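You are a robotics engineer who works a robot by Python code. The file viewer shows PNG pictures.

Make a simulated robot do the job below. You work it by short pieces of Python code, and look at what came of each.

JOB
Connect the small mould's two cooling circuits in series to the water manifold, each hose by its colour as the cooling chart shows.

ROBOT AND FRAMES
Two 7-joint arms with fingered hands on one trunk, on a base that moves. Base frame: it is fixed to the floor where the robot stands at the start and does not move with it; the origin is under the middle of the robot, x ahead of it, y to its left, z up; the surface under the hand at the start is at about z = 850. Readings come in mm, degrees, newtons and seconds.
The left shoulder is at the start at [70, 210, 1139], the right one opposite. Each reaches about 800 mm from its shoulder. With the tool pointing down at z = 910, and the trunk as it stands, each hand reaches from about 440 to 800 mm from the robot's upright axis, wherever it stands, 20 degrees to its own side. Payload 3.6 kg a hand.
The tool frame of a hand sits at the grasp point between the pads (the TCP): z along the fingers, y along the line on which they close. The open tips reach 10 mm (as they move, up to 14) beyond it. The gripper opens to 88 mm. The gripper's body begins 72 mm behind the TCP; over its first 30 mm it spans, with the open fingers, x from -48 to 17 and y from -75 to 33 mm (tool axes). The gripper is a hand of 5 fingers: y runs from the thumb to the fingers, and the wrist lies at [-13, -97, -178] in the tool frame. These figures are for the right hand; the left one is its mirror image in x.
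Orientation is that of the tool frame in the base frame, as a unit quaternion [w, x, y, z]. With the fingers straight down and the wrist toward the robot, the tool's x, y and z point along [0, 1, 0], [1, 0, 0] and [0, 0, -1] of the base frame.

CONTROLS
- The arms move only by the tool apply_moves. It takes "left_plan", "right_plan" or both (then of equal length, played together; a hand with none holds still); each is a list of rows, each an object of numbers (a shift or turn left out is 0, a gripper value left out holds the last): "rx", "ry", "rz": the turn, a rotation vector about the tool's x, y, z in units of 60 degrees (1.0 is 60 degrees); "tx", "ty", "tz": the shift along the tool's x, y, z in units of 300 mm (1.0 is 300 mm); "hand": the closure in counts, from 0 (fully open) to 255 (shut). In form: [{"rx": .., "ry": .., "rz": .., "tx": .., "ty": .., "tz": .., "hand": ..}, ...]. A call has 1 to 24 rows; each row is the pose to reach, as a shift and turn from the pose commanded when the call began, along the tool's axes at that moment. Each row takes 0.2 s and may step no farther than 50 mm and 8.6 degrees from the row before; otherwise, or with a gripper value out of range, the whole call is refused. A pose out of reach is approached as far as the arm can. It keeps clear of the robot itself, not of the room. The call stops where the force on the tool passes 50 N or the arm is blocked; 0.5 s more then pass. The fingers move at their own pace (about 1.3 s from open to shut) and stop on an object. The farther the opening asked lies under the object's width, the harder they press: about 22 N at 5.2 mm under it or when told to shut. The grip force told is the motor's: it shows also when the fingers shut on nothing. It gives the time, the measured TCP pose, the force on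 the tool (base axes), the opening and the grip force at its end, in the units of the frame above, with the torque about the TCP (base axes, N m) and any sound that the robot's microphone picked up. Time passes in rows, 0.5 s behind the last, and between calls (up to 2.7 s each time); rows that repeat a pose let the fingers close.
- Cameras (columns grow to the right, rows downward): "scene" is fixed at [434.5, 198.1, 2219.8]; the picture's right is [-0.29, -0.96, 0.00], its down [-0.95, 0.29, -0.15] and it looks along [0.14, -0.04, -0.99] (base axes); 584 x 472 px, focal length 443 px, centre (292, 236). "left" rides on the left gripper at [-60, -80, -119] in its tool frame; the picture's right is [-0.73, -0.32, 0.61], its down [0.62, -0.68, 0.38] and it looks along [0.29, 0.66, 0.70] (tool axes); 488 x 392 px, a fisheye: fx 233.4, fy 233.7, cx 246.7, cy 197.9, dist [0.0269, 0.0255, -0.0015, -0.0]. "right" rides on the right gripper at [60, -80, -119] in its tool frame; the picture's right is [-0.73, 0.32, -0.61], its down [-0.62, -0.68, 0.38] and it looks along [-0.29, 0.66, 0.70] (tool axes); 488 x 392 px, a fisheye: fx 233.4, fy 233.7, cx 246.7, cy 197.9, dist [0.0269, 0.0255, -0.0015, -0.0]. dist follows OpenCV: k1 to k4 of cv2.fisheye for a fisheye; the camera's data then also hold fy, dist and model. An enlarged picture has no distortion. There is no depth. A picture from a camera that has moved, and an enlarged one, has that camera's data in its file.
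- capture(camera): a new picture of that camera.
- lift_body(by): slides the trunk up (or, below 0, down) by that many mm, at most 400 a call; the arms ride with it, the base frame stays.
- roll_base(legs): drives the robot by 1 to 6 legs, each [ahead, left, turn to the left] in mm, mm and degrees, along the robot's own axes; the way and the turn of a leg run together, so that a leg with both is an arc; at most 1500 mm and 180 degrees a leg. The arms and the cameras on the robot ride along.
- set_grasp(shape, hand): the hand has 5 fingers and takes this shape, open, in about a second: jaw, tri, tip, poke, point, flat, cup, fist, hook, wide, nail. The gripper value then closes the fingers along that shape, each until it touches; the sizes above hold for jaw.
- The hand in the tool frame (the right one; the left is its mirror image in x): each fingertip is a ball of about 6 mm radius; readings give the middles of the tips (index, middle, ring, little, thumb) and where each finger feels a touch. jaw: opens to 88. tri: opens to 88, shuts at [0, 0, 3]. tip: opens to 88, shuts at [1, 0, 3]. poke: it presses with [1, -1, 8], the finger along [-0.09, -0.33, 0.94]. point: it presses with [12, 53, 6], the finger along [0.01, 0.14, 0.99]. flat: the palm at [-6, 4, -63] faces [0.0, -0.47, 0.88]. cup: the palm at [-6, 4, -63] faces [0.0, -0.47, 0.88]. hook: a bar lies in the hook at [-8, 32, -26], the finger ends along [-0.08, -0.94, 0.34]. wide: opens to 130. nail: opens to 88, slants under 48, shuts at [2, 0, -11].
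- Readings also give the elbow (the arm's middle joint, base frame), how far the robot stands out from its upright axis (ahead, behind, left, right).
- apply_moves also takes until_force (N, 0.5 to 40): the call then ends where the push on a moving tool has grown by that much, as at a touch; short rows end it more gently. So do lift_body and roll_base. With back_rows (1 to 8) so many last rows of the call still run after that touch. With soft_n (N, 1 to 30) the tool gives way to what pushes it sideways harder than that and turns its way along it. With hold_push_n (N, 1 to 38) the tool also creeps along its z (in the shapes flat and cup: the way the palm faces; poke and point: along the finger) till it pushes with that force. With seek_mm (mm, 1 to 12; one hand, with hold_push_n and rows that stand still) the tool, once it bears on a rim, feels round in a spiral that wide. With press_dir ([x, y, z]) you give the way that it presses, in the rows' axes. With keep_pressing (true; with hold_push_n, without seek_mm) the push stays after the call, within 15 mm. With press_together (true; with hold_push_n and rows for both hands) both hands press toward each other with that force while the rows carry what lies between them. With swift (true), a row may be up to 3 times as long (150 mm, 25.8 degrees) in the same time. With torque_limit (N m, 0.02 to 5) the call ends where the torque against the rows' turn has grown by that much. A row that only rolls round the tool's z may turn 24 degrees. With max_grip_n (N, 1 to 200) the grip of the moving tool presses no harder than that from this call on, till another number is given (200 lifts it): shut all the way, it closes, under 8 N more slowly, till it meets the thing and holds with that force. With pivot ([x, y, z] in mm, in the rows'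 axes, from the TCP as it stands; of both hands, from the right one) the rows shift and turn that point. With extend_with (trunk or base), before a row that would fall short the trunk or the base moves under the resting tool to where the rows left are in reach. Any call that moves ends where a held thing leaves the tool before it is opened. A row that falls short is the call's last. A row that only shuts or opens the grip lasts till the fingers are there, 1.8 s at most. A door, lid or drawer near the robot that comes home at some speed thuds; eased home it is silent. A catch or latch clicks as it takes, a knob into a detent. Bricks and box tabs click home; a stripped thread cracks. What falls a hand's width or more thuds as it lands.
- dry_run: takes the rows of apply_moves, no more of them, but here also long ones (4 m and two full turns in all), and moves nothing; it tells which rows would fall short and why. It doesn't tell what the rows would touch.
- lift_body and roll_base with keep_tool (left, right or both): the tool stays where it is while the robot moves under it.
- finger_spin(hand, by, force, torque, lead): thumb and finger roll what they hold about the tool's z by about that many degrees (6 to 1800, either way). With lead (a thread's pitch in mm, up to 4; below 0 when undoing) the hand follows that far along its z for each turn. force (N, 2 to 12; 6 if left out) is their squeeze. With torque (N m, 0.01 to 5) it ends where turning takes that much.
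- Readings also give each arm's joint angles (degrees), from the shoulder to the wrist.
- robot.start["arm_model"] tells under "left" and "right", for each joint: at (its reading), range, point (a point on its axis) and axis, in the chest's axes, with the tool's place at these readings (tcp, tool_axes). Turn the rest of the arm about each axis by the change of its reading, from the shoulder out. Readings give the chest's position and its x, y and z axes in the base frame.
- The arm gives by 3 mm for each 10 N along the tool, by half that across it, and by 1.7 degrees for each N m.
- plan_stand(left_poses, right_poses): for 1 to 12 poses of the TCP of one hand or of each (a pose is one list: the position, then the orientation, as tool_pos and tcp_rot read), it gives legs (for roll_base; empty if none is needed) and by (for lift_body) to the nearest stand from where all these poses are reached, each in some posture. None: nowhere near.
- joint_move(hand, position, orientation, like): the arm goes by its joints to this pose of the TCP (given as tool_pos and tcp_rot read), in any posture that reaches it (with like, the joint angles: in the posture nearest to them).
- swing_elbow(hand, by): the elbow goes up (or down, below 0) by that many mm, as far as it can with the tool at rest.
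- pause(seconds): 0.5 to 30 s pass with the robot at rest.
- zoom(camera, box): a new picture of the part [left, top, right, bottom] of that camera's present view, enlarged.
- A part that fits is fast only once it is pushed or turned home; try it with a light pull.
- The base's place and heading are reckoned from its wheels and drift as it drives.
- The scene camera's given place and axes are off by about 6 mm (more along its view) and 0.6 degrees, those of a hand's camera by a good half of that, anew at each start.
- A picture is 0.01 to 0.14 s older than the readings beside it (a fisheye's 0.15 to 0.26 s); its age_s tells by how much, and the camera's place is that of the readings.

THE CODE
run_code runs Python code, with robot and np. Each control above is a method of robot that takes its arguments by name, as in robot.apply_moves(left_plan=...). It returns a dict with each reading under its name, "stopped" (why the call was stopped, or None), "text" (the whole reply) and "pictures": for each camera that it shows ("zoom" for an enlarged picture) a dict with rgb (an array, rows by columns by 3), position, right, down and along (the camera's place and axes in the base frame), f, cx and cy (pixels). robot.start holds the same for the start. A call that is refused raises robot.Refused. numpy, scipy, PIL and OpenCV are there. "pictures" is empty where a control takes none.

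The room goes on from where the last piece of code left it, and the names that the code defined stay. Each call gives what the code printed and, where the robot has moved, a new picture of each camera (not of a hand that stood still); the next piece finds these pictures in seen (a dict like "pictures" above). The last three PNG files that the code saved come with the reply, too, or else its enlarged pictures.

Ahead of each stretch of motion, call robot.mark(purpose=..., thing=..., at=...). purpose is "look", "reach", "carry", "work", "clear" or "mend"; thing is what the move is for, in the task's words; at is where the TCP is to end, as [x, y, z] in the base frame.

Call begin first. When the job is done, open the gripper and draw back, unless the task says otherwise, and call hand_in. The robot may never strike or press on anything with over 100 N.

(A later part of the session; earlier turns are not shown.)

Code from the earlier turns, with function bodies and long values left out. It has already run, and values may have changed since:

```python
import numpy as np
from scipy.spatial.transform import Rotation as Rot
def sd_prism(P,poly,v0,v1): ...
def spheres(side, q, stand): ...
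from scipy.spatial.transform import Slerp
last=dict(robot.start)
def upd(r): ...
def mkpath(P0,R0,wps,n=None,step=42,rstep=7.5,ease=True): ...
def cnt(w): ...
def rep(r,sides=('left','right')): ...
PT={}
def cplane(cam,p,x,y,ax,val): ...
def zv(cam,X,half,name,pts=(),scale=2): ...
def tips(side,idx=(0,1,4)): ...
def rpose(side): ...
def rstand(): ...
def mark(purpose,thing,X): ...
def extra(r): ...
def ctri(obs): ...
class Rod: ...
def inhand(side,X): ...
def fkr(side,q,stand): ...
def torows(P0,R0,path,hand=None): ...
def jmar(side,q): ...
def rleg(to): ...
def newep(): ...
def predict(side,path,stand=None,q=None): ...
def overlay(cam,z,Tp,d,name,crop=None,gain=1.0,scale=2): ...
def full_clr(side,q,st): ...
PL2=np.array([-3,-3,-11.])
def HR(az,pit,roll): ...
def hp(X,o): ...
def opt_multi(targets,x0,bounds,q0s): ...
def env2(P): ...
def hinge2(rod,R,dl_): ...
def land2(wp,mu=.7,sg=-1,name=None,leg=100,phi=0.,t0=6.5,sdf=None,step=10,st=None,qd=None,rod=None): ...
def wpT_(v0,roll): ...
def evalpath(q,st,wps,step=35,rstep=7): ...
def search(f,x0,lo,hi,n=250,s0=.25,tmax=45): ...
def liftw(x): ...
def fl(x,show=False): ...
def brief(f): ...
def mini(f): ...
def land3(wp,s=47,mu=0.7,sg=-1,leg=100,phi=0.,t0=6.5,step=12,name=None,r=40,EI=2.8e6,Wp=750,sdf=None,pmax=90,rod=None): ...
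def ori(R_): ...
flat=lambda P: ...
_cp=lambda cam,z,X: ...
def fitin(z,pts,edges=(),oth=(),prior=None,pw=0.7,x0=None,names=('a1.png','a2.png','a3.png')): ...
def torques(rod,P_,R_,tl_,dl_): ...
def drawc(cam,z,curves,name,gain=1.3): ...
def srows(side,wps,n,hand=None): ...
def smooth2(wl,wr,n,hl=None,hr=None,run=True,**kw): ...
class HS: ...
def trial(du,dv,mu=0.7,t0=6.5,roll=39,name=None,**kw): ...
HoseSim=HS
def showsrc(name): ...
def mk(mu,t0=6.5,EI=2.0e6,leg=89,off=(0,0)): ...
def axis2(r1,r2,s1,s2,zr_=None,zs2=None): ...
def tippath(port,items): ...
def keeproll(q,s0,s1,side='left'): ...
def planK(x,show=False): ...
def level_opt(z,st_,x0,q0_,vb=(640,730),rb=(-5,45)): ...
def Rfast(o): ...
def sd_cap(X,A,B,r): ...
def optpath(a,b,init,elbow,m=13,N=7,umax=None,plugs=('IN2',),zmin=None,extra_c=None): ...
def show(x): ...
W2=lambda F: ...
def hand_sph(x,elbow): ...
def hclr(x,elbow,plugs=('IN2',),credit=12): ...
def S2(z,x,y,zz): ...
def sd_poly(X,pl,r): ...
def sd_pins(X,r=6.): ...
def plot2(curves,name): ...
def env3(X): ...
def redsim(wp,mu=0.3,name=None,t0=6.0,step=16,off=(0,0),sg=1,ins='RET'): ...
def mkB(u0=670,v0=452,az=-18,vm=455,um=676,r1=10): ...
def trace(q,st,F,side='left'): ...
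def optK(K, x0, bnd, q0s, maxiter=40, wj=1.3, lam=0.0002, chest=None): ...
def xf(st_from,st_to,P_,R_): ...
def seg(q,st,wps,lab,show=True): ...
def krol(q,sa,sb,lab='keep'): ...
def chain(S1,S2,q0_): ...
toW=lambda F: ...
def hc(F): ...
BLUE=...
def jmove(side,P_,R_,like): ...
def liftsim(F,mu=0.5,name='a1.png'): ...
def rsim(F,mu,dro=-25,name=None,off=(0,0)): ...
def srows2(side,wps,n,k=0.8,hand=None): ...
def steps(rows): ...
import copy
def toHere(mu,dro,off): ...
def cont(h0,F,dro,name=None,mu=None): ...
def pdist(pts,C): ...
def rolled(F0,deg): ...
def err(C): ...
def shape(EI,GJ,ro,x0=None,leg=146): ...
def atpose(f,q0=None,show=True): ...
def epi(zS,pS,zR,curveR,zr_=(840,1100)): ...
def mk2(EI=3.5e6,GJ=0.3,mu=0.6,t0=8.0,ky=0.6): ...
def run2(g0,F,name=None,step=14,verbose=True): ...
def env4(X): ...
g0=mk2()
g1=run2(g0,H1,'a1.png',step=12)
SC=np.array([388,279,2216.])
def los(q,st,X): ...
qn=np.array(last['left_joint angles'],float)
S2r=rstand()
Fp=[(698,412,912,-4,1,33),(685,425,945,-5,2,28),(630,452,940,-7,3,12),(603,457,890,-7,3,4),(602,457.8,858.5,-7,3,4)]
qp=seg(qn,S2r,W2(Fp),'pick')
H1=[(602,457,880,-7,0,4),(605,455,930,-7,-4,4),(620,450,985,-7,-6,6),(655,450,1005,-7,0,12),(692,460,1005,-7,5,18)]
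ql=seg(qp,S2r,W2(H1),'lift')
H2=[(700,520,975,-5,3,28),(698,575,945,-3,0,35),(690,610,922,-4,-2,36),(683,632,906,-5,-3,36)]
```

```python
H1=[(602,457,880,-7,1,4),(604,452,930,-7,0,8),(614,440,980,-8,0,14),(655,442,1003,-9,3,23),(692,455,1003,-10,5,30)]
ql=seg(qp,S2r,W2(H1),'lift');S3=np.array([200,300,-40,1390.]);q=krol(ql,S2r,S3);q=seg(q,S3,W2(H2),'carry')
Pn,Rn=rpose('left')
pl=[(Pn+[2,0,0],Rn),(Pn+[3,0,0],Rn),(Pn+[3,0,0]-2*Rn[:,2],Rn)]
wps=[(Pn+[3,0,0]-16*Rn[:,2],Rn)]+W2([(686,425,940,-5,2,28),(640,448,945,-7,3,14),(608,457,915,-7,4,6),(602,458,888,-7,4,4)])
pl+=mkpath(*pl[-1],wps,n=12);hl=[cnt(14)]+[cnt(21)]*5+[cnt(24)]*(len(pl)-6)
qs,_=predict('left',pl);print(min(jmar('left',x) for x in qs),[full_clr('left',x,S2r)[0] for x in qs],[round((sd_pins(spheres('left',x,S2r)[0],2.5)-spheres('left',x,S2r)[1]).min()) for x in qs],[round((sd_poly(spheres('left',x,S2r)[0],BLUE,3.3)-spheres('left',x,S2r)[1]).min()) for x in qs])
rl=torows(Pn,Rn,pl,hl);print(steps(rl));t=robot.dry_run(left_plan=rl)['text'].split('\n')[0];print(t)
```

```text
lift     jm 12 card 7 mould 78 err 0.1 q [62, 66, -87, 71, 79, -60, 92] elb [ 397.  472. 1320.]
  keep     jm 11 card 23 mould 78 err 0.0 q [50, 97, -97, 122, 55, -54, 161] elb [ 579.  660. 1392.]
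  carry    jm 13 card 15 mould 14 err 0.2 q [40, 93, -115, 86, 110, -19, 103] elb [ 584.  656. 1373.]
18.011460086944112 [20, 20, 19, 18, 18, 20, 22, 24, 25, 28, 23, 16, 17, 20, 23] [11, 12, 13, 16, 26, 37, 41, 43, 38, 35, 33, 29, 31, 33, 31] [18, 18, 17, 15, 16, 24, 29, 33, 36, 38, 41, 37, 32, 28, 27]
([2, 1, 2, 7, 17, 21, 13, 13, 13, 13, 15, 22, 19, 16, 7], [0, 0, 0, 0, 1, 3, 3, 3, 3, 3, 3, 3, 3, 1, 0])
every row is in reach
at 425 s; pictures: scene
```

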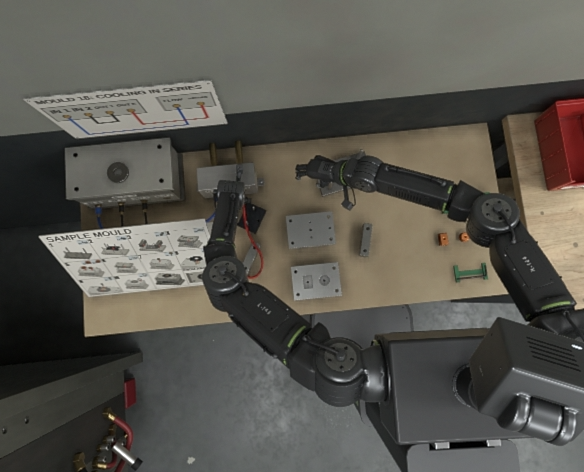

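```python
mark('reach','free red hose plug',hp((602,457.8,858.5),(-7,4,4))[0])
r=upd(robot.apply_moves(left_plan=rl));rep(r,('left',));P,R=rpose('left');print(P+R@PL2,ori(R),extra(r))
zl=zv('left',np.array([622,455,858.]),62,'a1.png',pts=tips('left'))
zr=zv('right',np.array([650,430,890.]),50,'a2.png')
```

```text
t 428.5 stopped None stand [ 172.06    8.14   -2.58 1390.3 ]
left P [596.38 467.21 876.1 ] F [0.51 0.51 0.  ] w 24.4 g 0.0 q [46.7, 62.9, -95.9, 83.5, 34.8, -62.3, 139.4]
[598.99 458.01 887.46] (np.float64(-6.560007012782036), np.float64(3.963859828703627), np.float64(3.9197054162581844)) ["left joints allow a turn about the tool's z of: [80.0, -90.0]"]
at 428 s; pictures: scene, left, a1.png, a2.png
```

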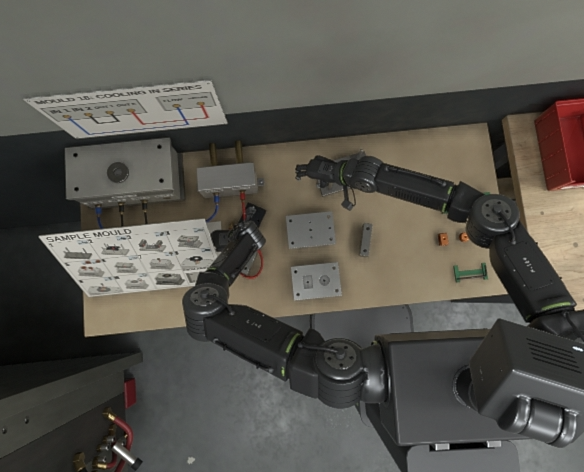

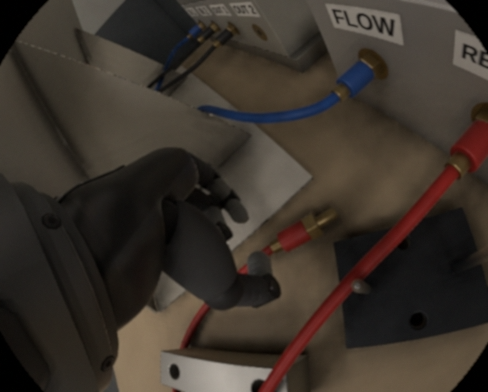

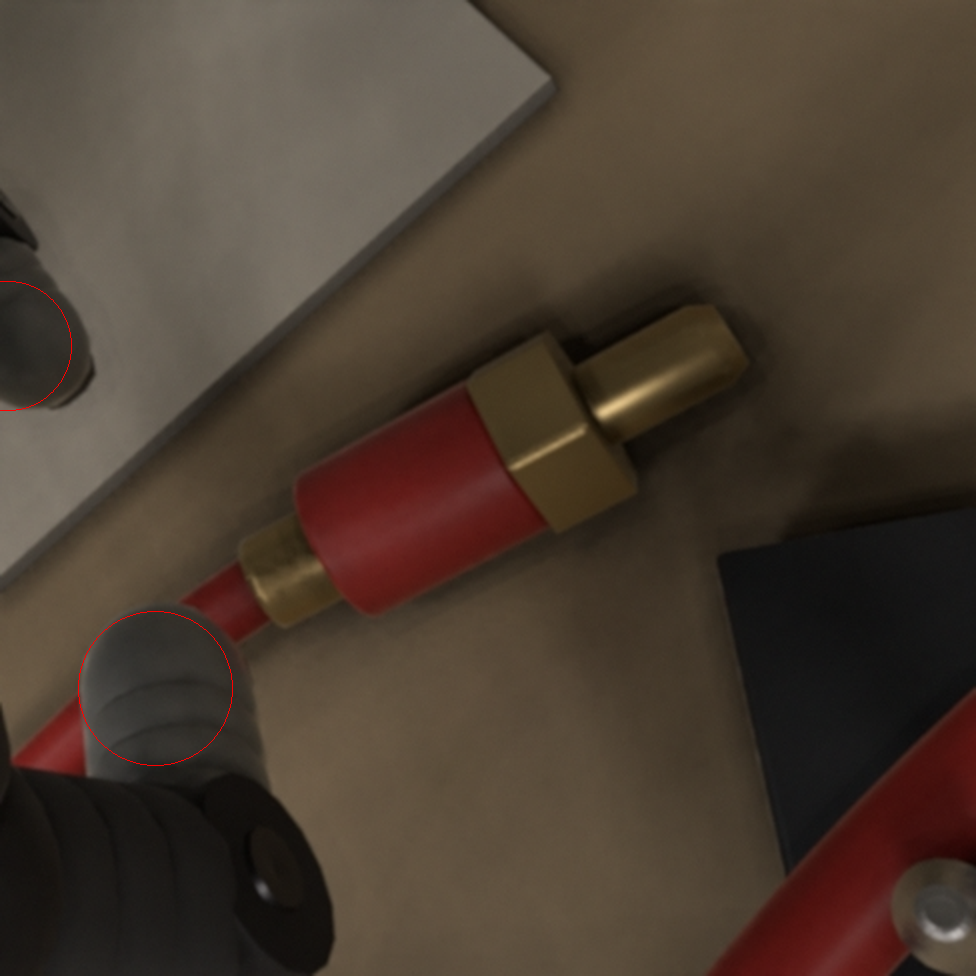

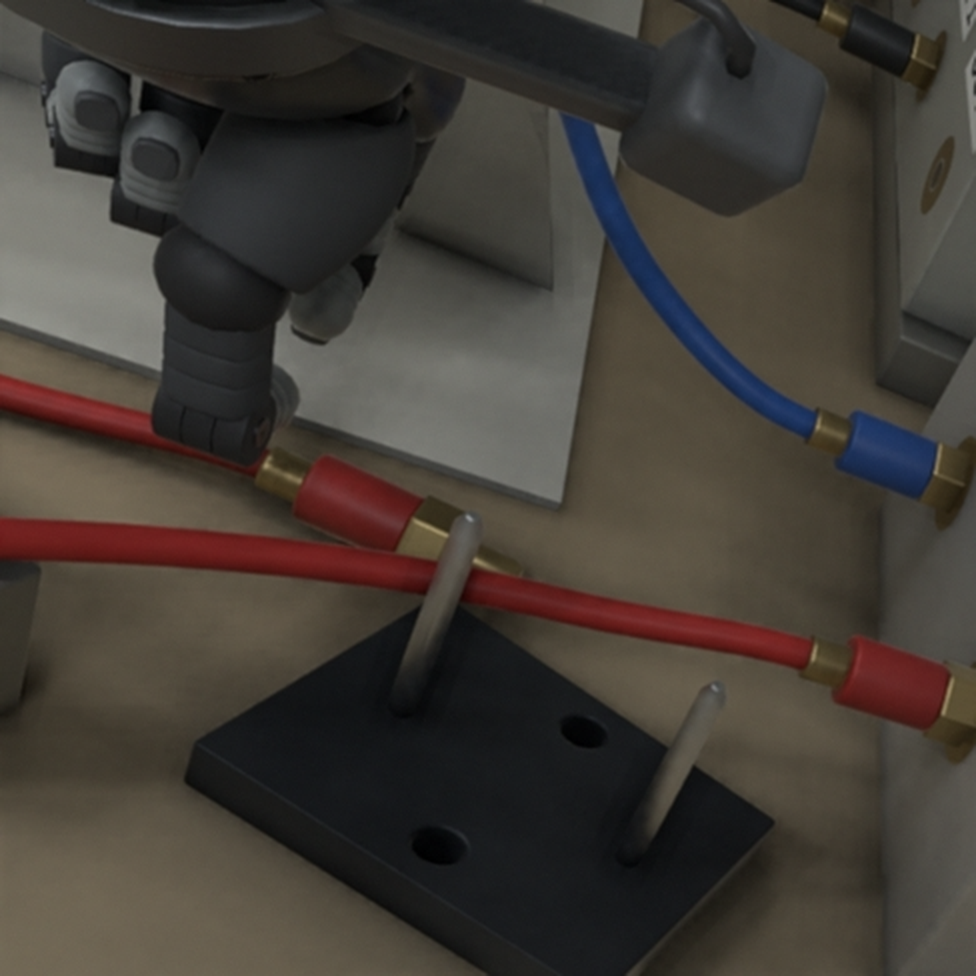

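```python
for zz in(857,858.5,860):
    A=cplane('left',zl,732/2,335/2,2,zz);B=cplane('left',zl,263/2,589/2,2,zz);d=(A-B)/np.linalg.norm(A-B);print(A.round(1),B.round(1),np.linalg.norm(A-B).round(1),np.degrees(np.arctan2(d[1],d[0])).round(1))
print(ctri([('left',zl,263,589),('right',zr,266,470)]),ctri([('left',zl,552,78),('right',zr,561,501)]))
A=cplane('left',zl,732/2,335/2,2,857.8);B=cplane('left',zl,263/2,589/2,2,857.8);d=(A-B)/np.linalg.norm(A-B)
overlay('left',zl,A,d,'a1.png',gain=1.6);print(last['left_fingertips'],cplane('left',zl,552/2,78/2,2,853.5))
```

```text
[648.5 446.5 857. ] [599.6 457.6 857. ] 50.2 -12.8
[648.4 445.9 858.5] [600.  456.8 858.5] 49.6 -12.8
[648.3 445.3 860. ] [600.4 456.1 860. ] 49.1 -12.8
(array([600.03, 456.38, 859.73]), array([0.3, 0.3])) (array([654.03, 477.84, 859.13]), array([0.25, 0.25]))
[[-1.4, 17.7, -11.2], [7.0, -3.1, -39.2], [21.2, -5.8, -46.9], [30.4, -7.2, -51.8], [-2.2, -19.6, -11.2]] [654.96 481.44 853.5 ]
at 428 s; pictures: a1.png
```

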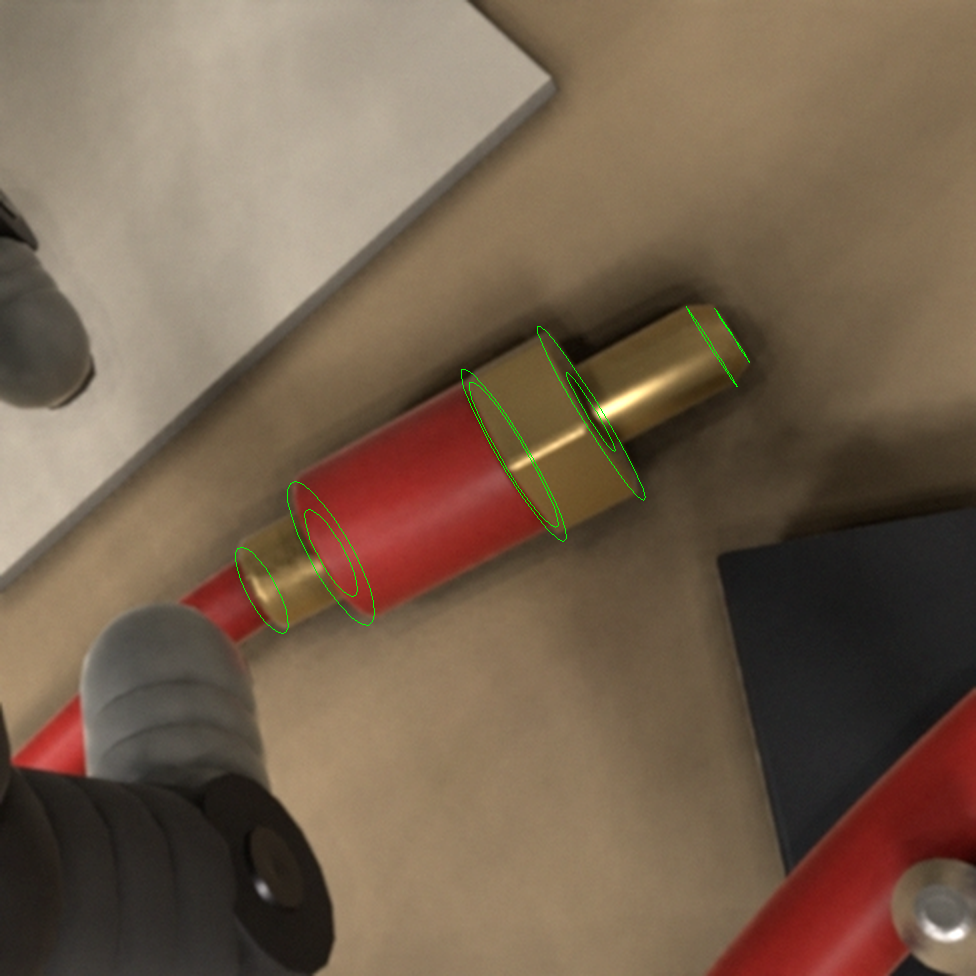

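```python
X47=(A-47*d+B+3*d)/2
P0,R0=rpose('left');Rg=HR(-12.8,4,4);Pg=X47-Rg@np.array([-2.3,-1.5,-11.5]);print(X47,Pg,P0)
ts=np.cumsum([6,6,6,4,3,2,1.5,1.5,1.5,1.5]);L_=P0[2]-Pg[2];sl=Slerp([0,1],Rot.from_matrix([R0,Rg]))
path=[(np.r_[P0[:2]+(Pg[:2]-P0[:2])*min(1,t/16),P0[2]-t],sl(min(1,t/16)).as_matrix()) for t in ts]
r=upd(robot.apply_moves(left_plan=torows(P0,R0,path,cnt(20.5)),until_force=2.5));rep(r,('left',));print(rpose('left')[0],extra(r),inhand('left',X47))
zl=zv('left',(A+B)/2,62,'a1.png',pts=tips('left'))
```

```text
[602.69 456.53 857.8 ] [601.39 457.54 846.09] [597.04 460.49 876.1 ]
t 431.1 stopped stopped in row 10 (left hand): the force on the tool changed by as much as was asked; the commanded pose now lies on the row's line, as far along as the tool got stand [ 171.98    8.03   -2.58 1390.3 ]
left P [600.96 464.65 846.5 ] F [ 0.35 -0.24  2.5 ] w 20.7 g 0.1 q [44.0, 59.4, -96.5, 77.4, 30.9, -55.8, 136.9]
[601.6 457.9 846.5] ['left_touch: [[-0.9, 25.4, -7.6], -, -, -, -]', "left joints allow a turn about the tool's z of: [70.0, -80.0]", "stopped in row 10 (left hand): the force on the tool changed by as much as was asked; the commanded pose now lies on the row's line, as far along as the tool got"] [ -2.15  -1.86 -11.08]
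at 431 s; pictures: scene, left, a1.png
```

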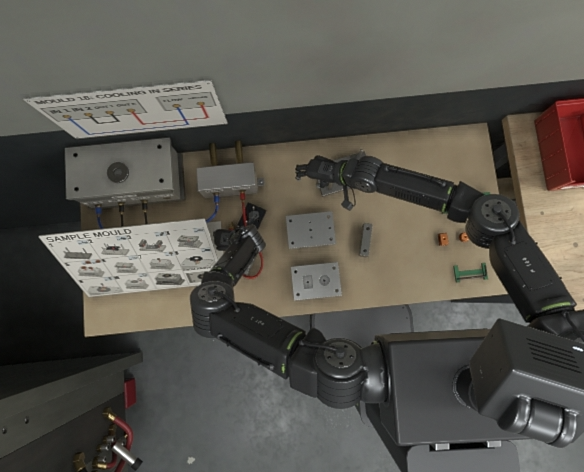

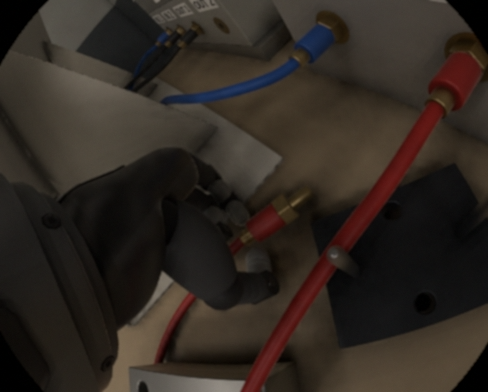

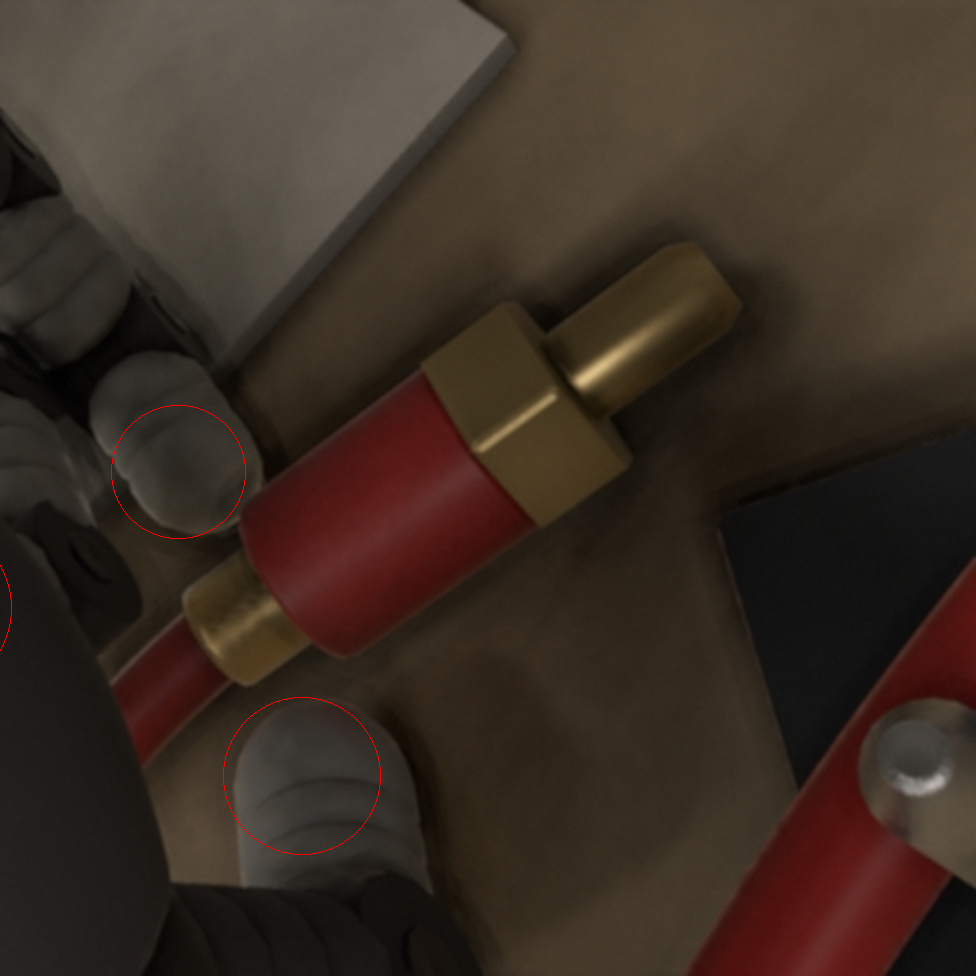

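```python
r=upd(robot.apply_moves(left_plan=[{'hand':255}],max_grip_n=7,hold_push_n=1.5));rep(r,('left',));print(rpose('left')[0],extra(r),last['left_fingertips'])
zl=zv('left',(A+B)/2,62,'a1.png',pts=tips('left'))
```

```text
t 433.3 stopped None stand [ 171.71    7.87   -2.57 1390.4 ]
left P [600.66 464.08 845.2 ] F [-0.14  0.69  1.8 ] w 3.8 g 6.9 q [43.8, 59.2, -96.4, 77.1, 31.0, -55.6, 136.8]
[601.3  457.33 845.2 ] ['left_touch: [[-4.2, 3.6, -9.6], -, -, -, [-3.1, -6.1, -11.6]]', "left joints allow a turn about the tool's z of: [70.0, -80.0]"] [[-5.1, 6.4, -10.0], [7.0, -2.8, -48.0], [21.4, -5.4, -53.0], [30.6, -6.1, -58.0], [-2.1, -10.8, -12.0]]
at 433 s; pictures: scene, left, a1.png
```

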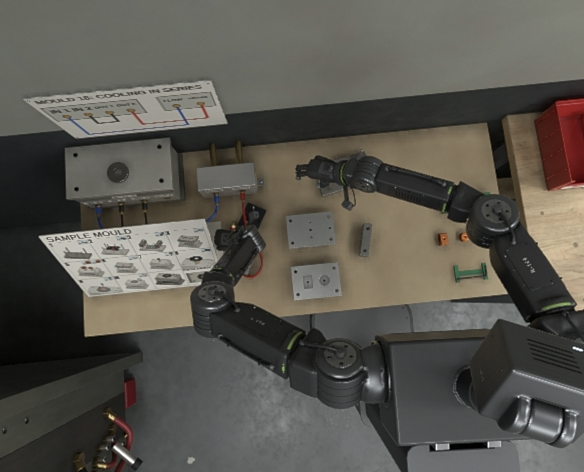

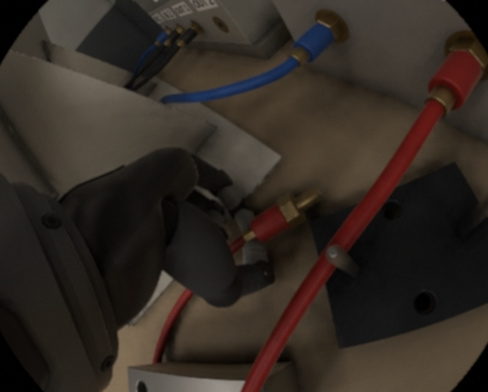

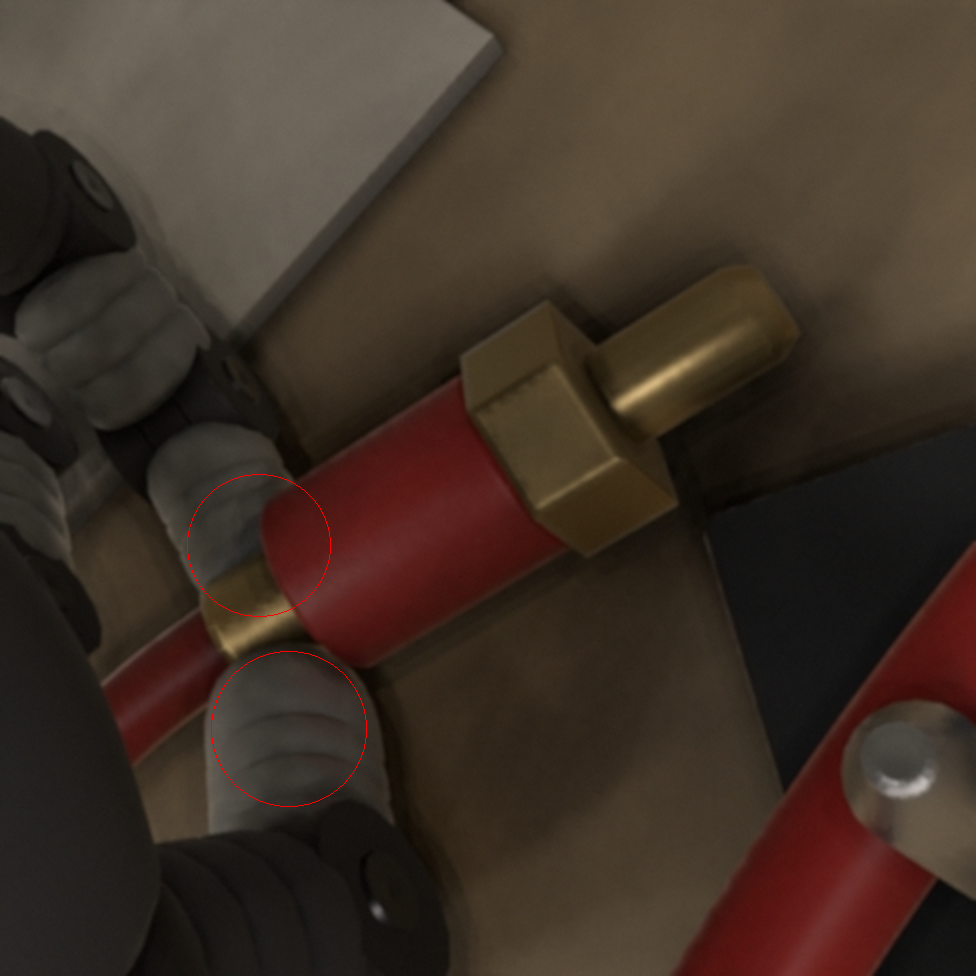

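```python
qn=np.array(last['left_joint angles'],float);S2r=rstand()
H1a=[(603,455.5,878,-12.5,3,4),(604,447,928,-11,1,7),(612,432,978,-10,1,11)]
H1b=[(635,430,998,-10,2,15),(665,438,1005,-10,3,22),(692,455,1003,-10,5,30)]
q=seg(qn,S2r,W2(H1a),'lift');q=seg(q,S2r,W2(H1b),'fwd')
gA=run2(g0,H1a+H1b,'a3.png',step=12)
rows=srows2('left',W2(H1a),14,0.7);print(steps(rows));t=robot.dry_run(left_plan=rows)['text'].split('\n')[0];print(t)
if 'every row is in reach' in t:
    mark('carry','red hose plug to OUT 2',hp((700,634.8,900),(-3,-3,36))[0])
    r=upd(robot.apply_moves(left_plan=rows));rep(r,('left',));P,R=rpose('left');print(P+R@PL2,ori(R),extra(r))
    zl=zv('left',P+R@(PL2+[-22,0,0]),62,'a1.png');zrw=zv('right',np.array([570,420,900.]),85,'a2.png')
```

```text
lift     jm 10 card 5 mould 137 err 0.0 q [56, 72, -91, 97, 47, -71, 125] elb [ 365.  488. 1319.]
  fwd      jm 11 card 12 mould 77 err 0.1 q [60, 66, -84, 71, 77, -60, 92] elb [ 395.  472. 1316.]
(603, 455.5, 878, -12.5, 3, 4) phi -3 yaw 0 tq [ 0.6  4.5 -1.3] plug az/pit [-13.   0.] apex [470. 395. 872.]
(604, 447, 928, -11, 1, 7) phi -3 yaw 2 tq [ 0.4  2.3 -3.6] plug az/pit [-10.  -2.] apex [476. 391. 873.]
(612, 432, 978, -10, 1, 11) phi 0 yaw 3 tq [-2.5 -7.4 -4.7] plug az/pit [-7.  0.] apex [490. 400. 880.]
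(635, 430, 998, -10, 2, 15) phi 1 yaw 3 tq [-2.6 -8.  -3.2] plug az/pit [-7.  2.] apex [498. 403. 891.]
(665, 438, 1005, -10, 3, 22) phi 1 yaw 3 tq [-2.5 -7.5 -3.9] plug az/pit [-7.  3.] apex [508. 399. 905.]
(692, 455, 1003, -10, 5, 30) phi 1 yaw 1 tq [-2.  -4.5 -1.7] plug az/pit [-8.  5.] apex [517. 425. 910.]
([3, 6, 8, 10, 11, 12, 13, 12, 12, 11, 10, 8, 6, 3], [0, 0, 0, 1, 1, 1, 1, 1, 1, 1, 1, 1, 0, 0])
every row is in reach
t 436.7 stopped None stand [ 172.14    8.26   -2.58 1390.3 ]
left P [609.88 440.01 965.9 ] F [ 0.06 -0.29  0.1 ] w 3.5 g 7.2 q [53.4, 72.1, -88.5, 97.9, 46.6, -70.8, 124.9]
[612.96 431.87 977.33] (np.float64(-10.022642228886088), np.float64(1.1848633543441338), np.float64(10.86714258288661)) ['left_touch: [[-3.5, 2.8, -10.0], -, -, -, [-3.0, -5.8, -11.5]]', "left joints allow a turn about the tool's z of: [70.0, -80.0]"]
at 437 s; pictures: scene, left, a3.png, a1.png, a2.png
```

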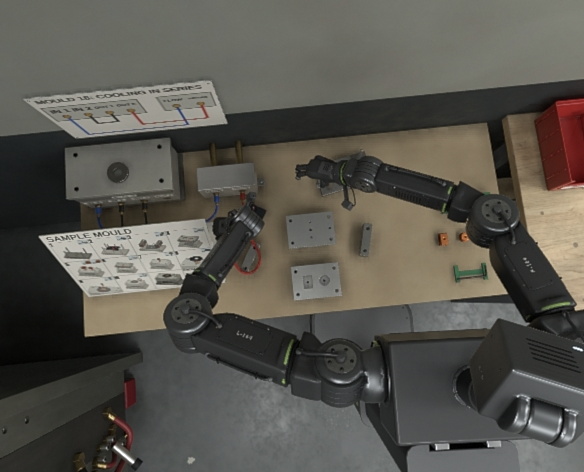

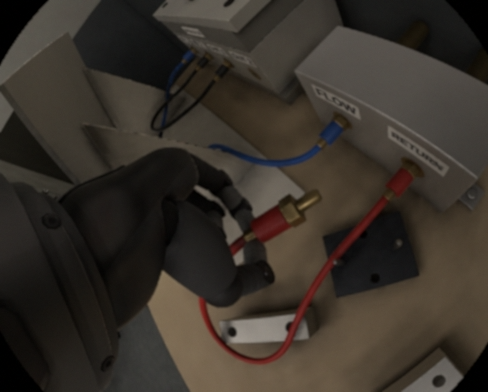

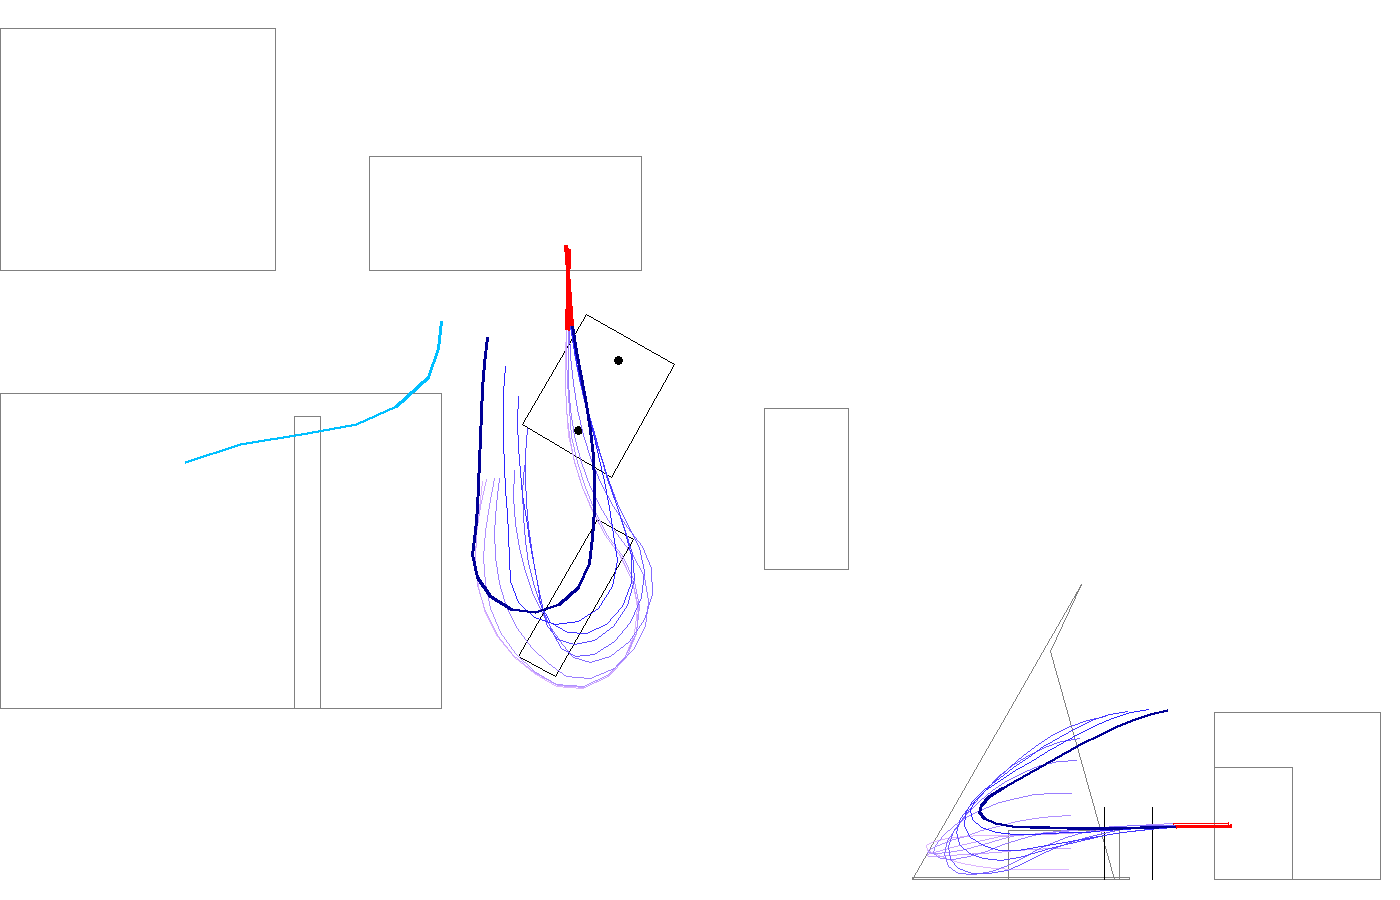

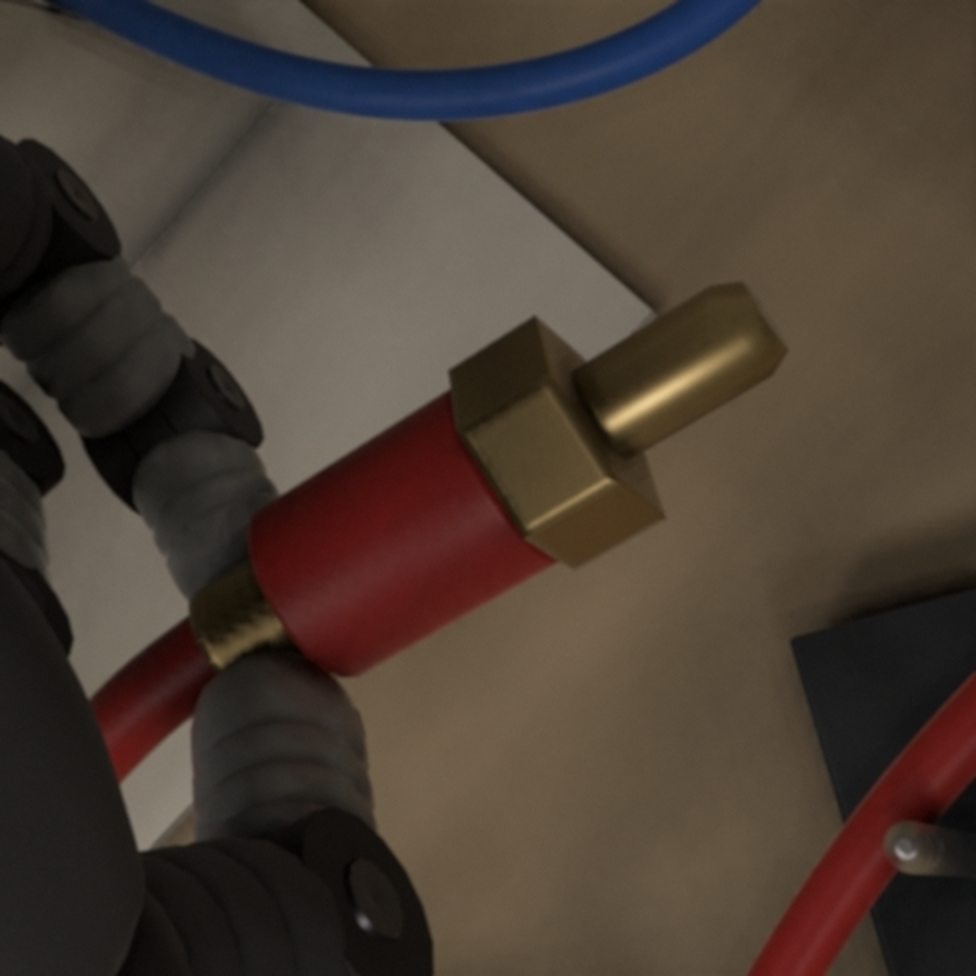

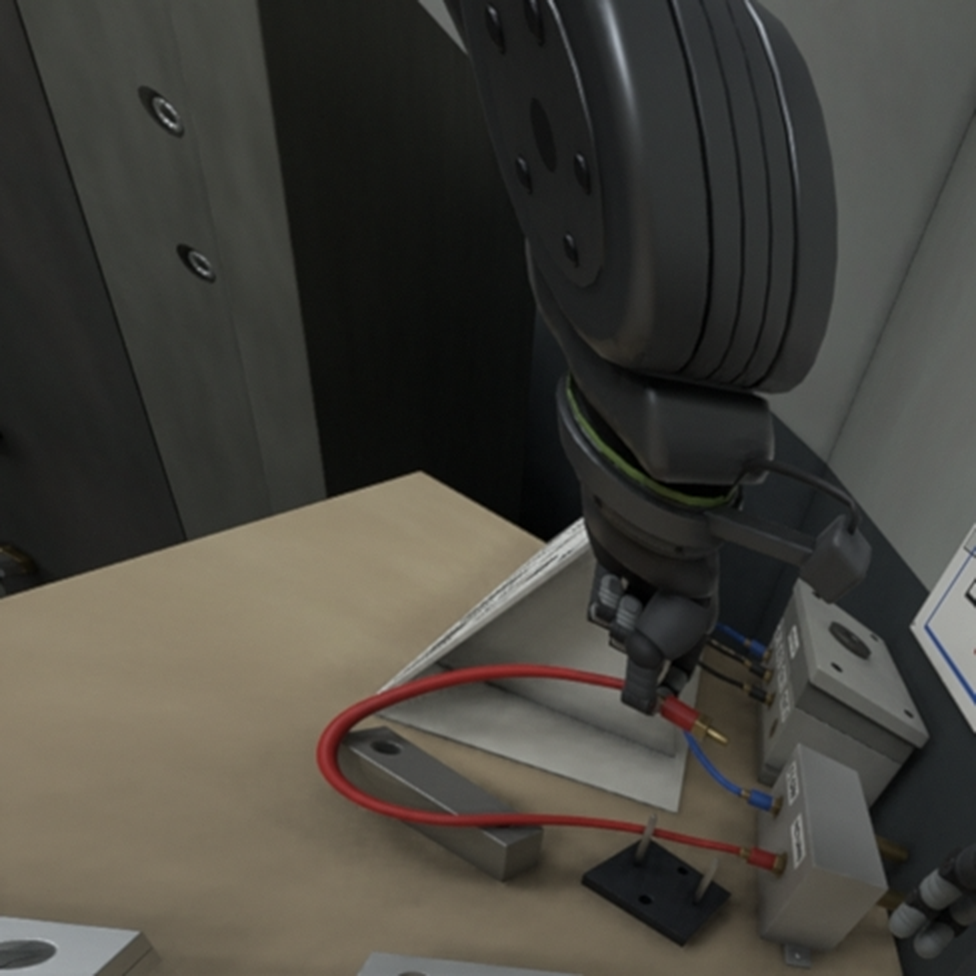

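```python
tl,dl=fitin(zl,[(0,766,316),(14,607,412),(42,302,597)],prior=PL2)
H1b=[(636,432,990,-10,2,15),(665,442,996,-10,4,22),(694,460,996,-10,6,30)]
qn=np.array(last['left_joint angles'],float);q=seg(qn,S2r,W2(H1b),'fwd');S3=np.array([200,300,-40,1390.]);q=krol(q,S2r,S3);q=seg(q,S3,W2(H2),'carry')
rows=srows2('left',W2(H1b),10,0.7);print(steps(rows));t=robot.dry_run(left_plan=rows)['text'].split('\n')[0];print(t)
if 'every row is in reach' in t:
    r=upd(robot.apply_moves(left_plan=rows));rep(r,('left',));P,R=rpose('left');print(P+R@PL2,ori(R),extra(r))
    zl=zv('left',P+R@(PL2+[-22,0,0]),62,'a1.png');zrw=zv('right',np.array([610,440,920.]),85,'a2.png')
```

```text
s47 [ -3.6  -2.6 -11.5] yaw(+y) -1.9 nose-up -8.7 tip [-50.1  -4.1  -4.3] cost 0.3 room az/pit [-13.5  -7.1]
  fwd      jm 13 card 19 mould 72 err 0.2 q [57, 65, -82, 69, 77, -59, 91] elb [ 395.  470. 1310.]
  keep     jm 9 card 19 mould 72 err 0.0 q [43, 97, -92, 121, 53, -51, 163] elb [ 582.  658. 1394.]
  carry    jm 12 card 16 mould 14 err 0.1 q [33, 93, -109, 86, 110, -19, 103] elb [ 585.  655. 1374.]
([5, 10, 12, 12, 12, 12, 11, 9, 7, 3], [1, 1, 2, 3, 3, 3, 3, 2, 2, 1])
every row is in reach
t 439.1 stopped None stand [ 173.2     8.06   -2.58 1392.3 ]
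left P [690.66 464.55 985.1 ] F [-0.43 -0.39 -0.2 ] w 3.5 g 7.1 q [57.5, 65.7, -82.1, 69.3, 77.6, -58.8, 90.7]
[693.64 459.93 996.36] (np.float64(-9.833419141309982), np.float64(5.895134278431203), np.float64(30.33549138827256)) ['left_touch: [[-4.2, 2.8, -10.5], -, -, -, [-3.6, -6.5, -11.4]]', "left joints allow a turn about the tool's z of: [50.0, -40.0]"]
at 439 s; pictures: scene, left, a1.png, a2.png
```

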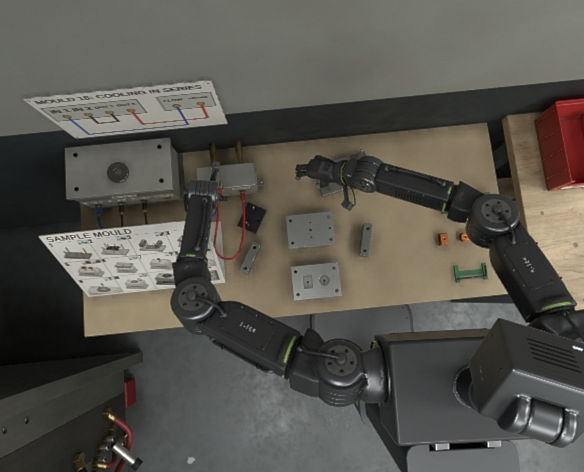

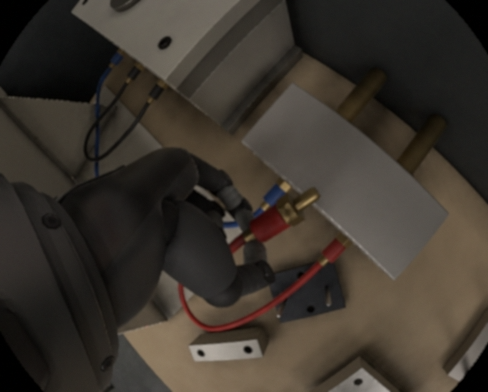

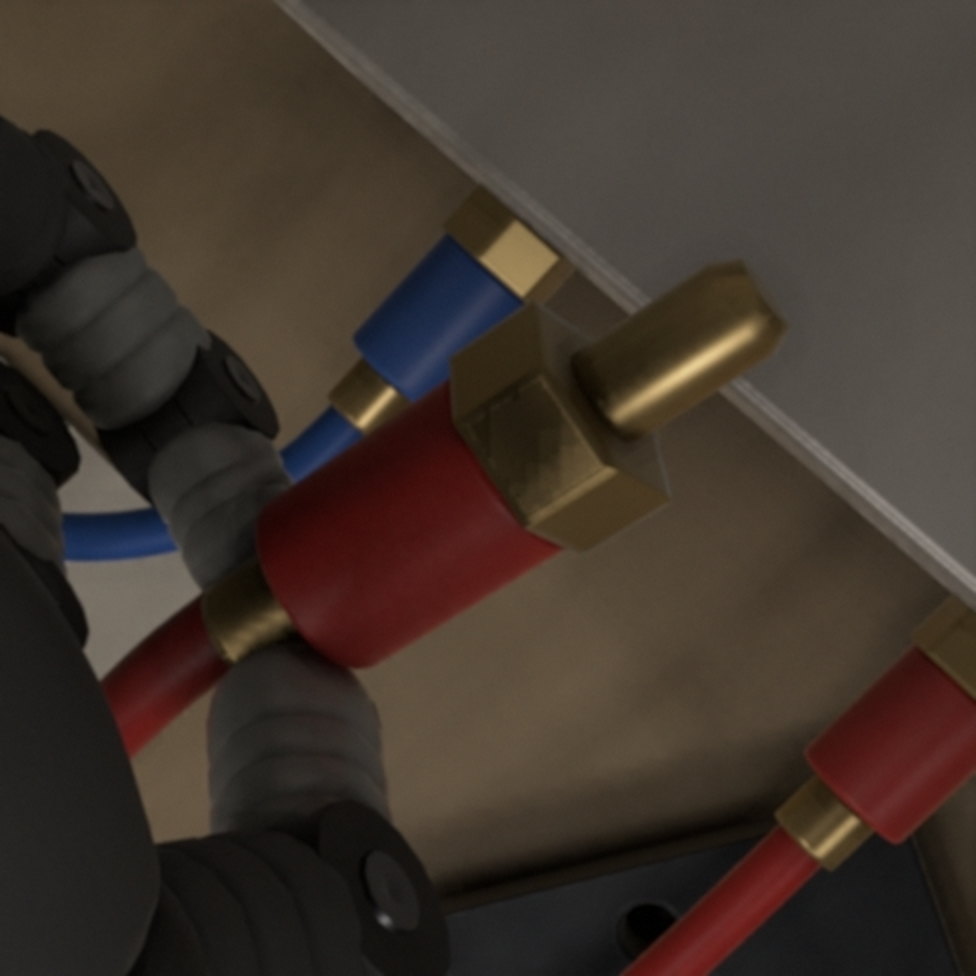

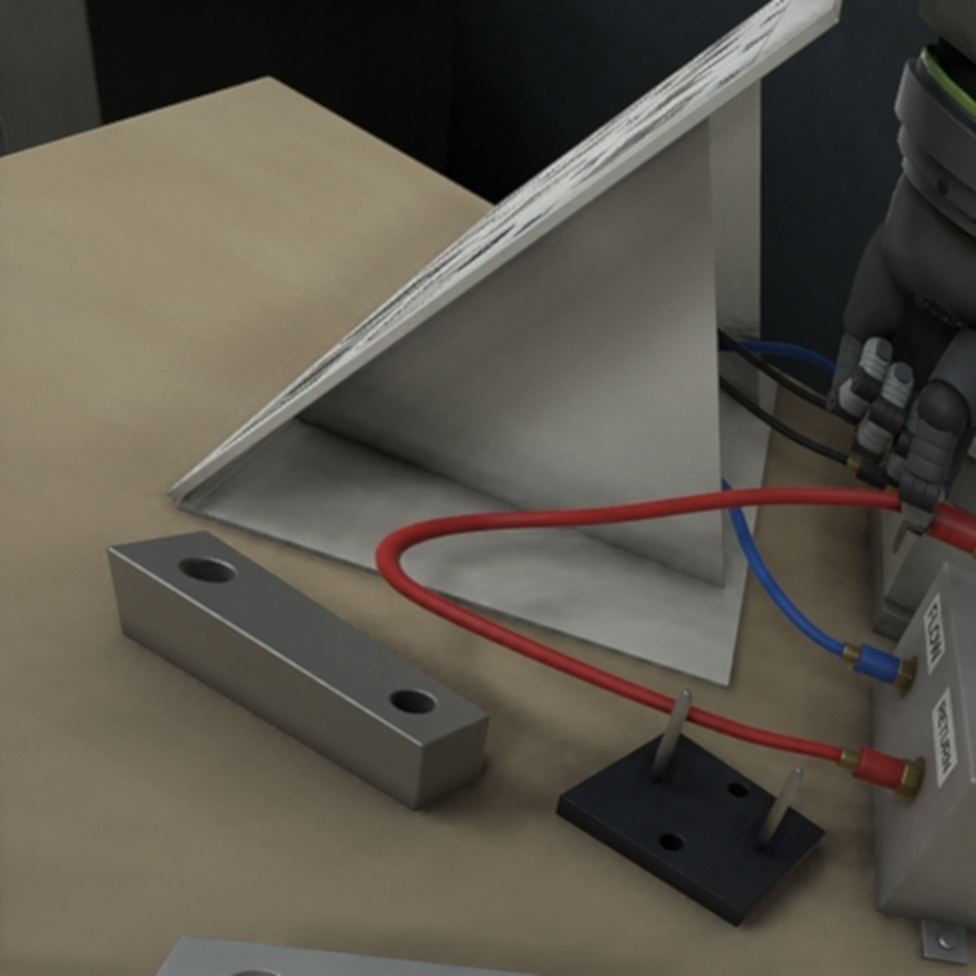

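```python
S2r=rstand();qr_=np.array(last['right_joint angles'],float);qn=np.array(last['left_joint angles'],float)
for S3 in [np.array([200,300,-40,1392.]),np.array([185,300,-38,1392.]),np.array([190,320,-42,1392.])]:
    o=keeproll(qr_,S2r,S3,'right');print(S3,[round(jmar('right',x[0])) for x in o],o[-1][0].round(),np.linalg.norm(fkr('right',*o[-1])[0]-fkr('right',qr_,S2r)[0]).round(1))
    q=krol(qn,S2r,S3);print([round(jmar('left',x[0])) for x in keeproll(qn,S2r,S3)]);q=seg(q,S3,W2(H2),'carry');print('    los',los(q,S3,PT['OUT2']),los(q,S3,PT['OUT2']-[25,0,0]));q=seg(q,S3,W2([(705,634.8,900,-3,-3,36)]),'push')
```

```text
[ 200.  300.  -40. 1392.] [15, 14, 13, 12, 10, 9, 8, 6] [ 62. -17. -82.  38. 110. -53. -66.] 0.0
  keep     jm 10 card 19 mould 71 err 0.0 q [43, 97, -93, 122, 53, -51, 162] elb [ 580.  660. 1398.]
[23, 25, 26, 27, 29, 29, 20, 10]
  carry    jm 12 card 16 mould 14 err 0.1 q [34, 92, -109, 86, 111, -19, 103] elb [ 586.  654. 1374.]
    los 13.0 13.0
  push     jm 38 card 31 mould 5 err 0.0 q [35, 90, -109, 80, 118, -22, 97] elb [ 592.  648. 1362.]
[ 185.  300.  -38. 1392.] [15, 14, 13, 12, 10, 8, 7, 4] [ 62. -19. -80.  31. 111. -54. -70.] 0.0
  keep     jm 14 card 19 mould 71 err 0.0 q [45, 94, -91, 118, 56, -53, 158] elb [ 563.  665. 1386.]
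[23, 24, 25, 26, 27, 28, 23, 14]
  carry    jm 17 card 13 mould 14 err 0.1 q [35, 90, -105, 83, 108, -24, 103] elb [ 564.  662. 1366.]
    los 13.0 13.0
  push     jm 42 card 26 mould 5 err 0.0 q [35, 87, -105, 77, 115, -26, 99] elb [ 571.  654. 1353.]
[ 190.  320.  -42. 1392.] [15, 13, 11, 9, 7, 4, 0, 0] [ 65. -23. -92.  22. 127. -56. -75.] 22.1
  keep     jm 8 card 19 mould 71 err 0.0 q [44, 97, -92, 121, 54, -52, 164] elb [ 584.  664. 1395.]
[23, 24, 26, 27, 28, 28, 18, 8]
  carry    jm 11 card 16 mould 14 err 0.1 q [34, 92, -109, 87, 109, -19, 107] elb [ 588.  661. 1375.]
    los 14.0 13.0
  push     jm 38 card 31 mould 5 err 0.0 q [35, 90, -109, 81, 117, -21, 101] elb [ 593.  654. 1363.]
at 439 s; pictures: none, as the robot has not moved
```

```python
r=upd(robot.roll_base(legs=[rleg((198,292,-39))],keep_tool='both'));rep(r);print(rstand(),extra(r));newep()
P,R=rpose('left');print(P+R@PL2,ori(R),rpose('right')[0])
zB=zv('right',np.array([690,470,900.]),55,'a2.png',pts=['RET','OUT2','bp1','bp2','bolt','mtr','mo_r'])
zl=zv('left',P+R@(PL2+[-22,0,0]),62,'a1.png')
```

```text
t 446.1 stopped None stand [ 198.68  296.8   -39.03 1388.4 ]
left P [690.18 462.83 985.9 ] F [-1.02 -0.51 -1.  ] w 3.5 g 7.5 q [42.2, 97.2, -90.7, 120.7, 54.6, -50.7, 159.8]
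right P [ 704.52  211.57 1036.9 ] F [ 0.84 -0.65  0.9 ] w 45.7 g 0.1 q [60.8, -16.7, -79.5, 38.3, 106.8, -53.1, -64.4]
[ 198.43  292.21  -39.34 1388.4 ] ['left_touch: [[-4.2, 2.6, -9.9], -, -, -, [-3.7, -5.4, -11.5]]']
[693.22 458.13 997.16] (np.float64(-10.50700146734005), np.float64(5.6837154737756235), np.float64(30.1462724276963)) [ 703.81  204.27 1036.9 ]
a2.png RET 737 792
a2.png OUT2 701 267
a2.png bp1 489 773
a2.png bp2 247 608
a2.png mtr 864 792
a2.png mo_r 872 33
at 446 s; pictures: scene, a2.png, a1.png
```

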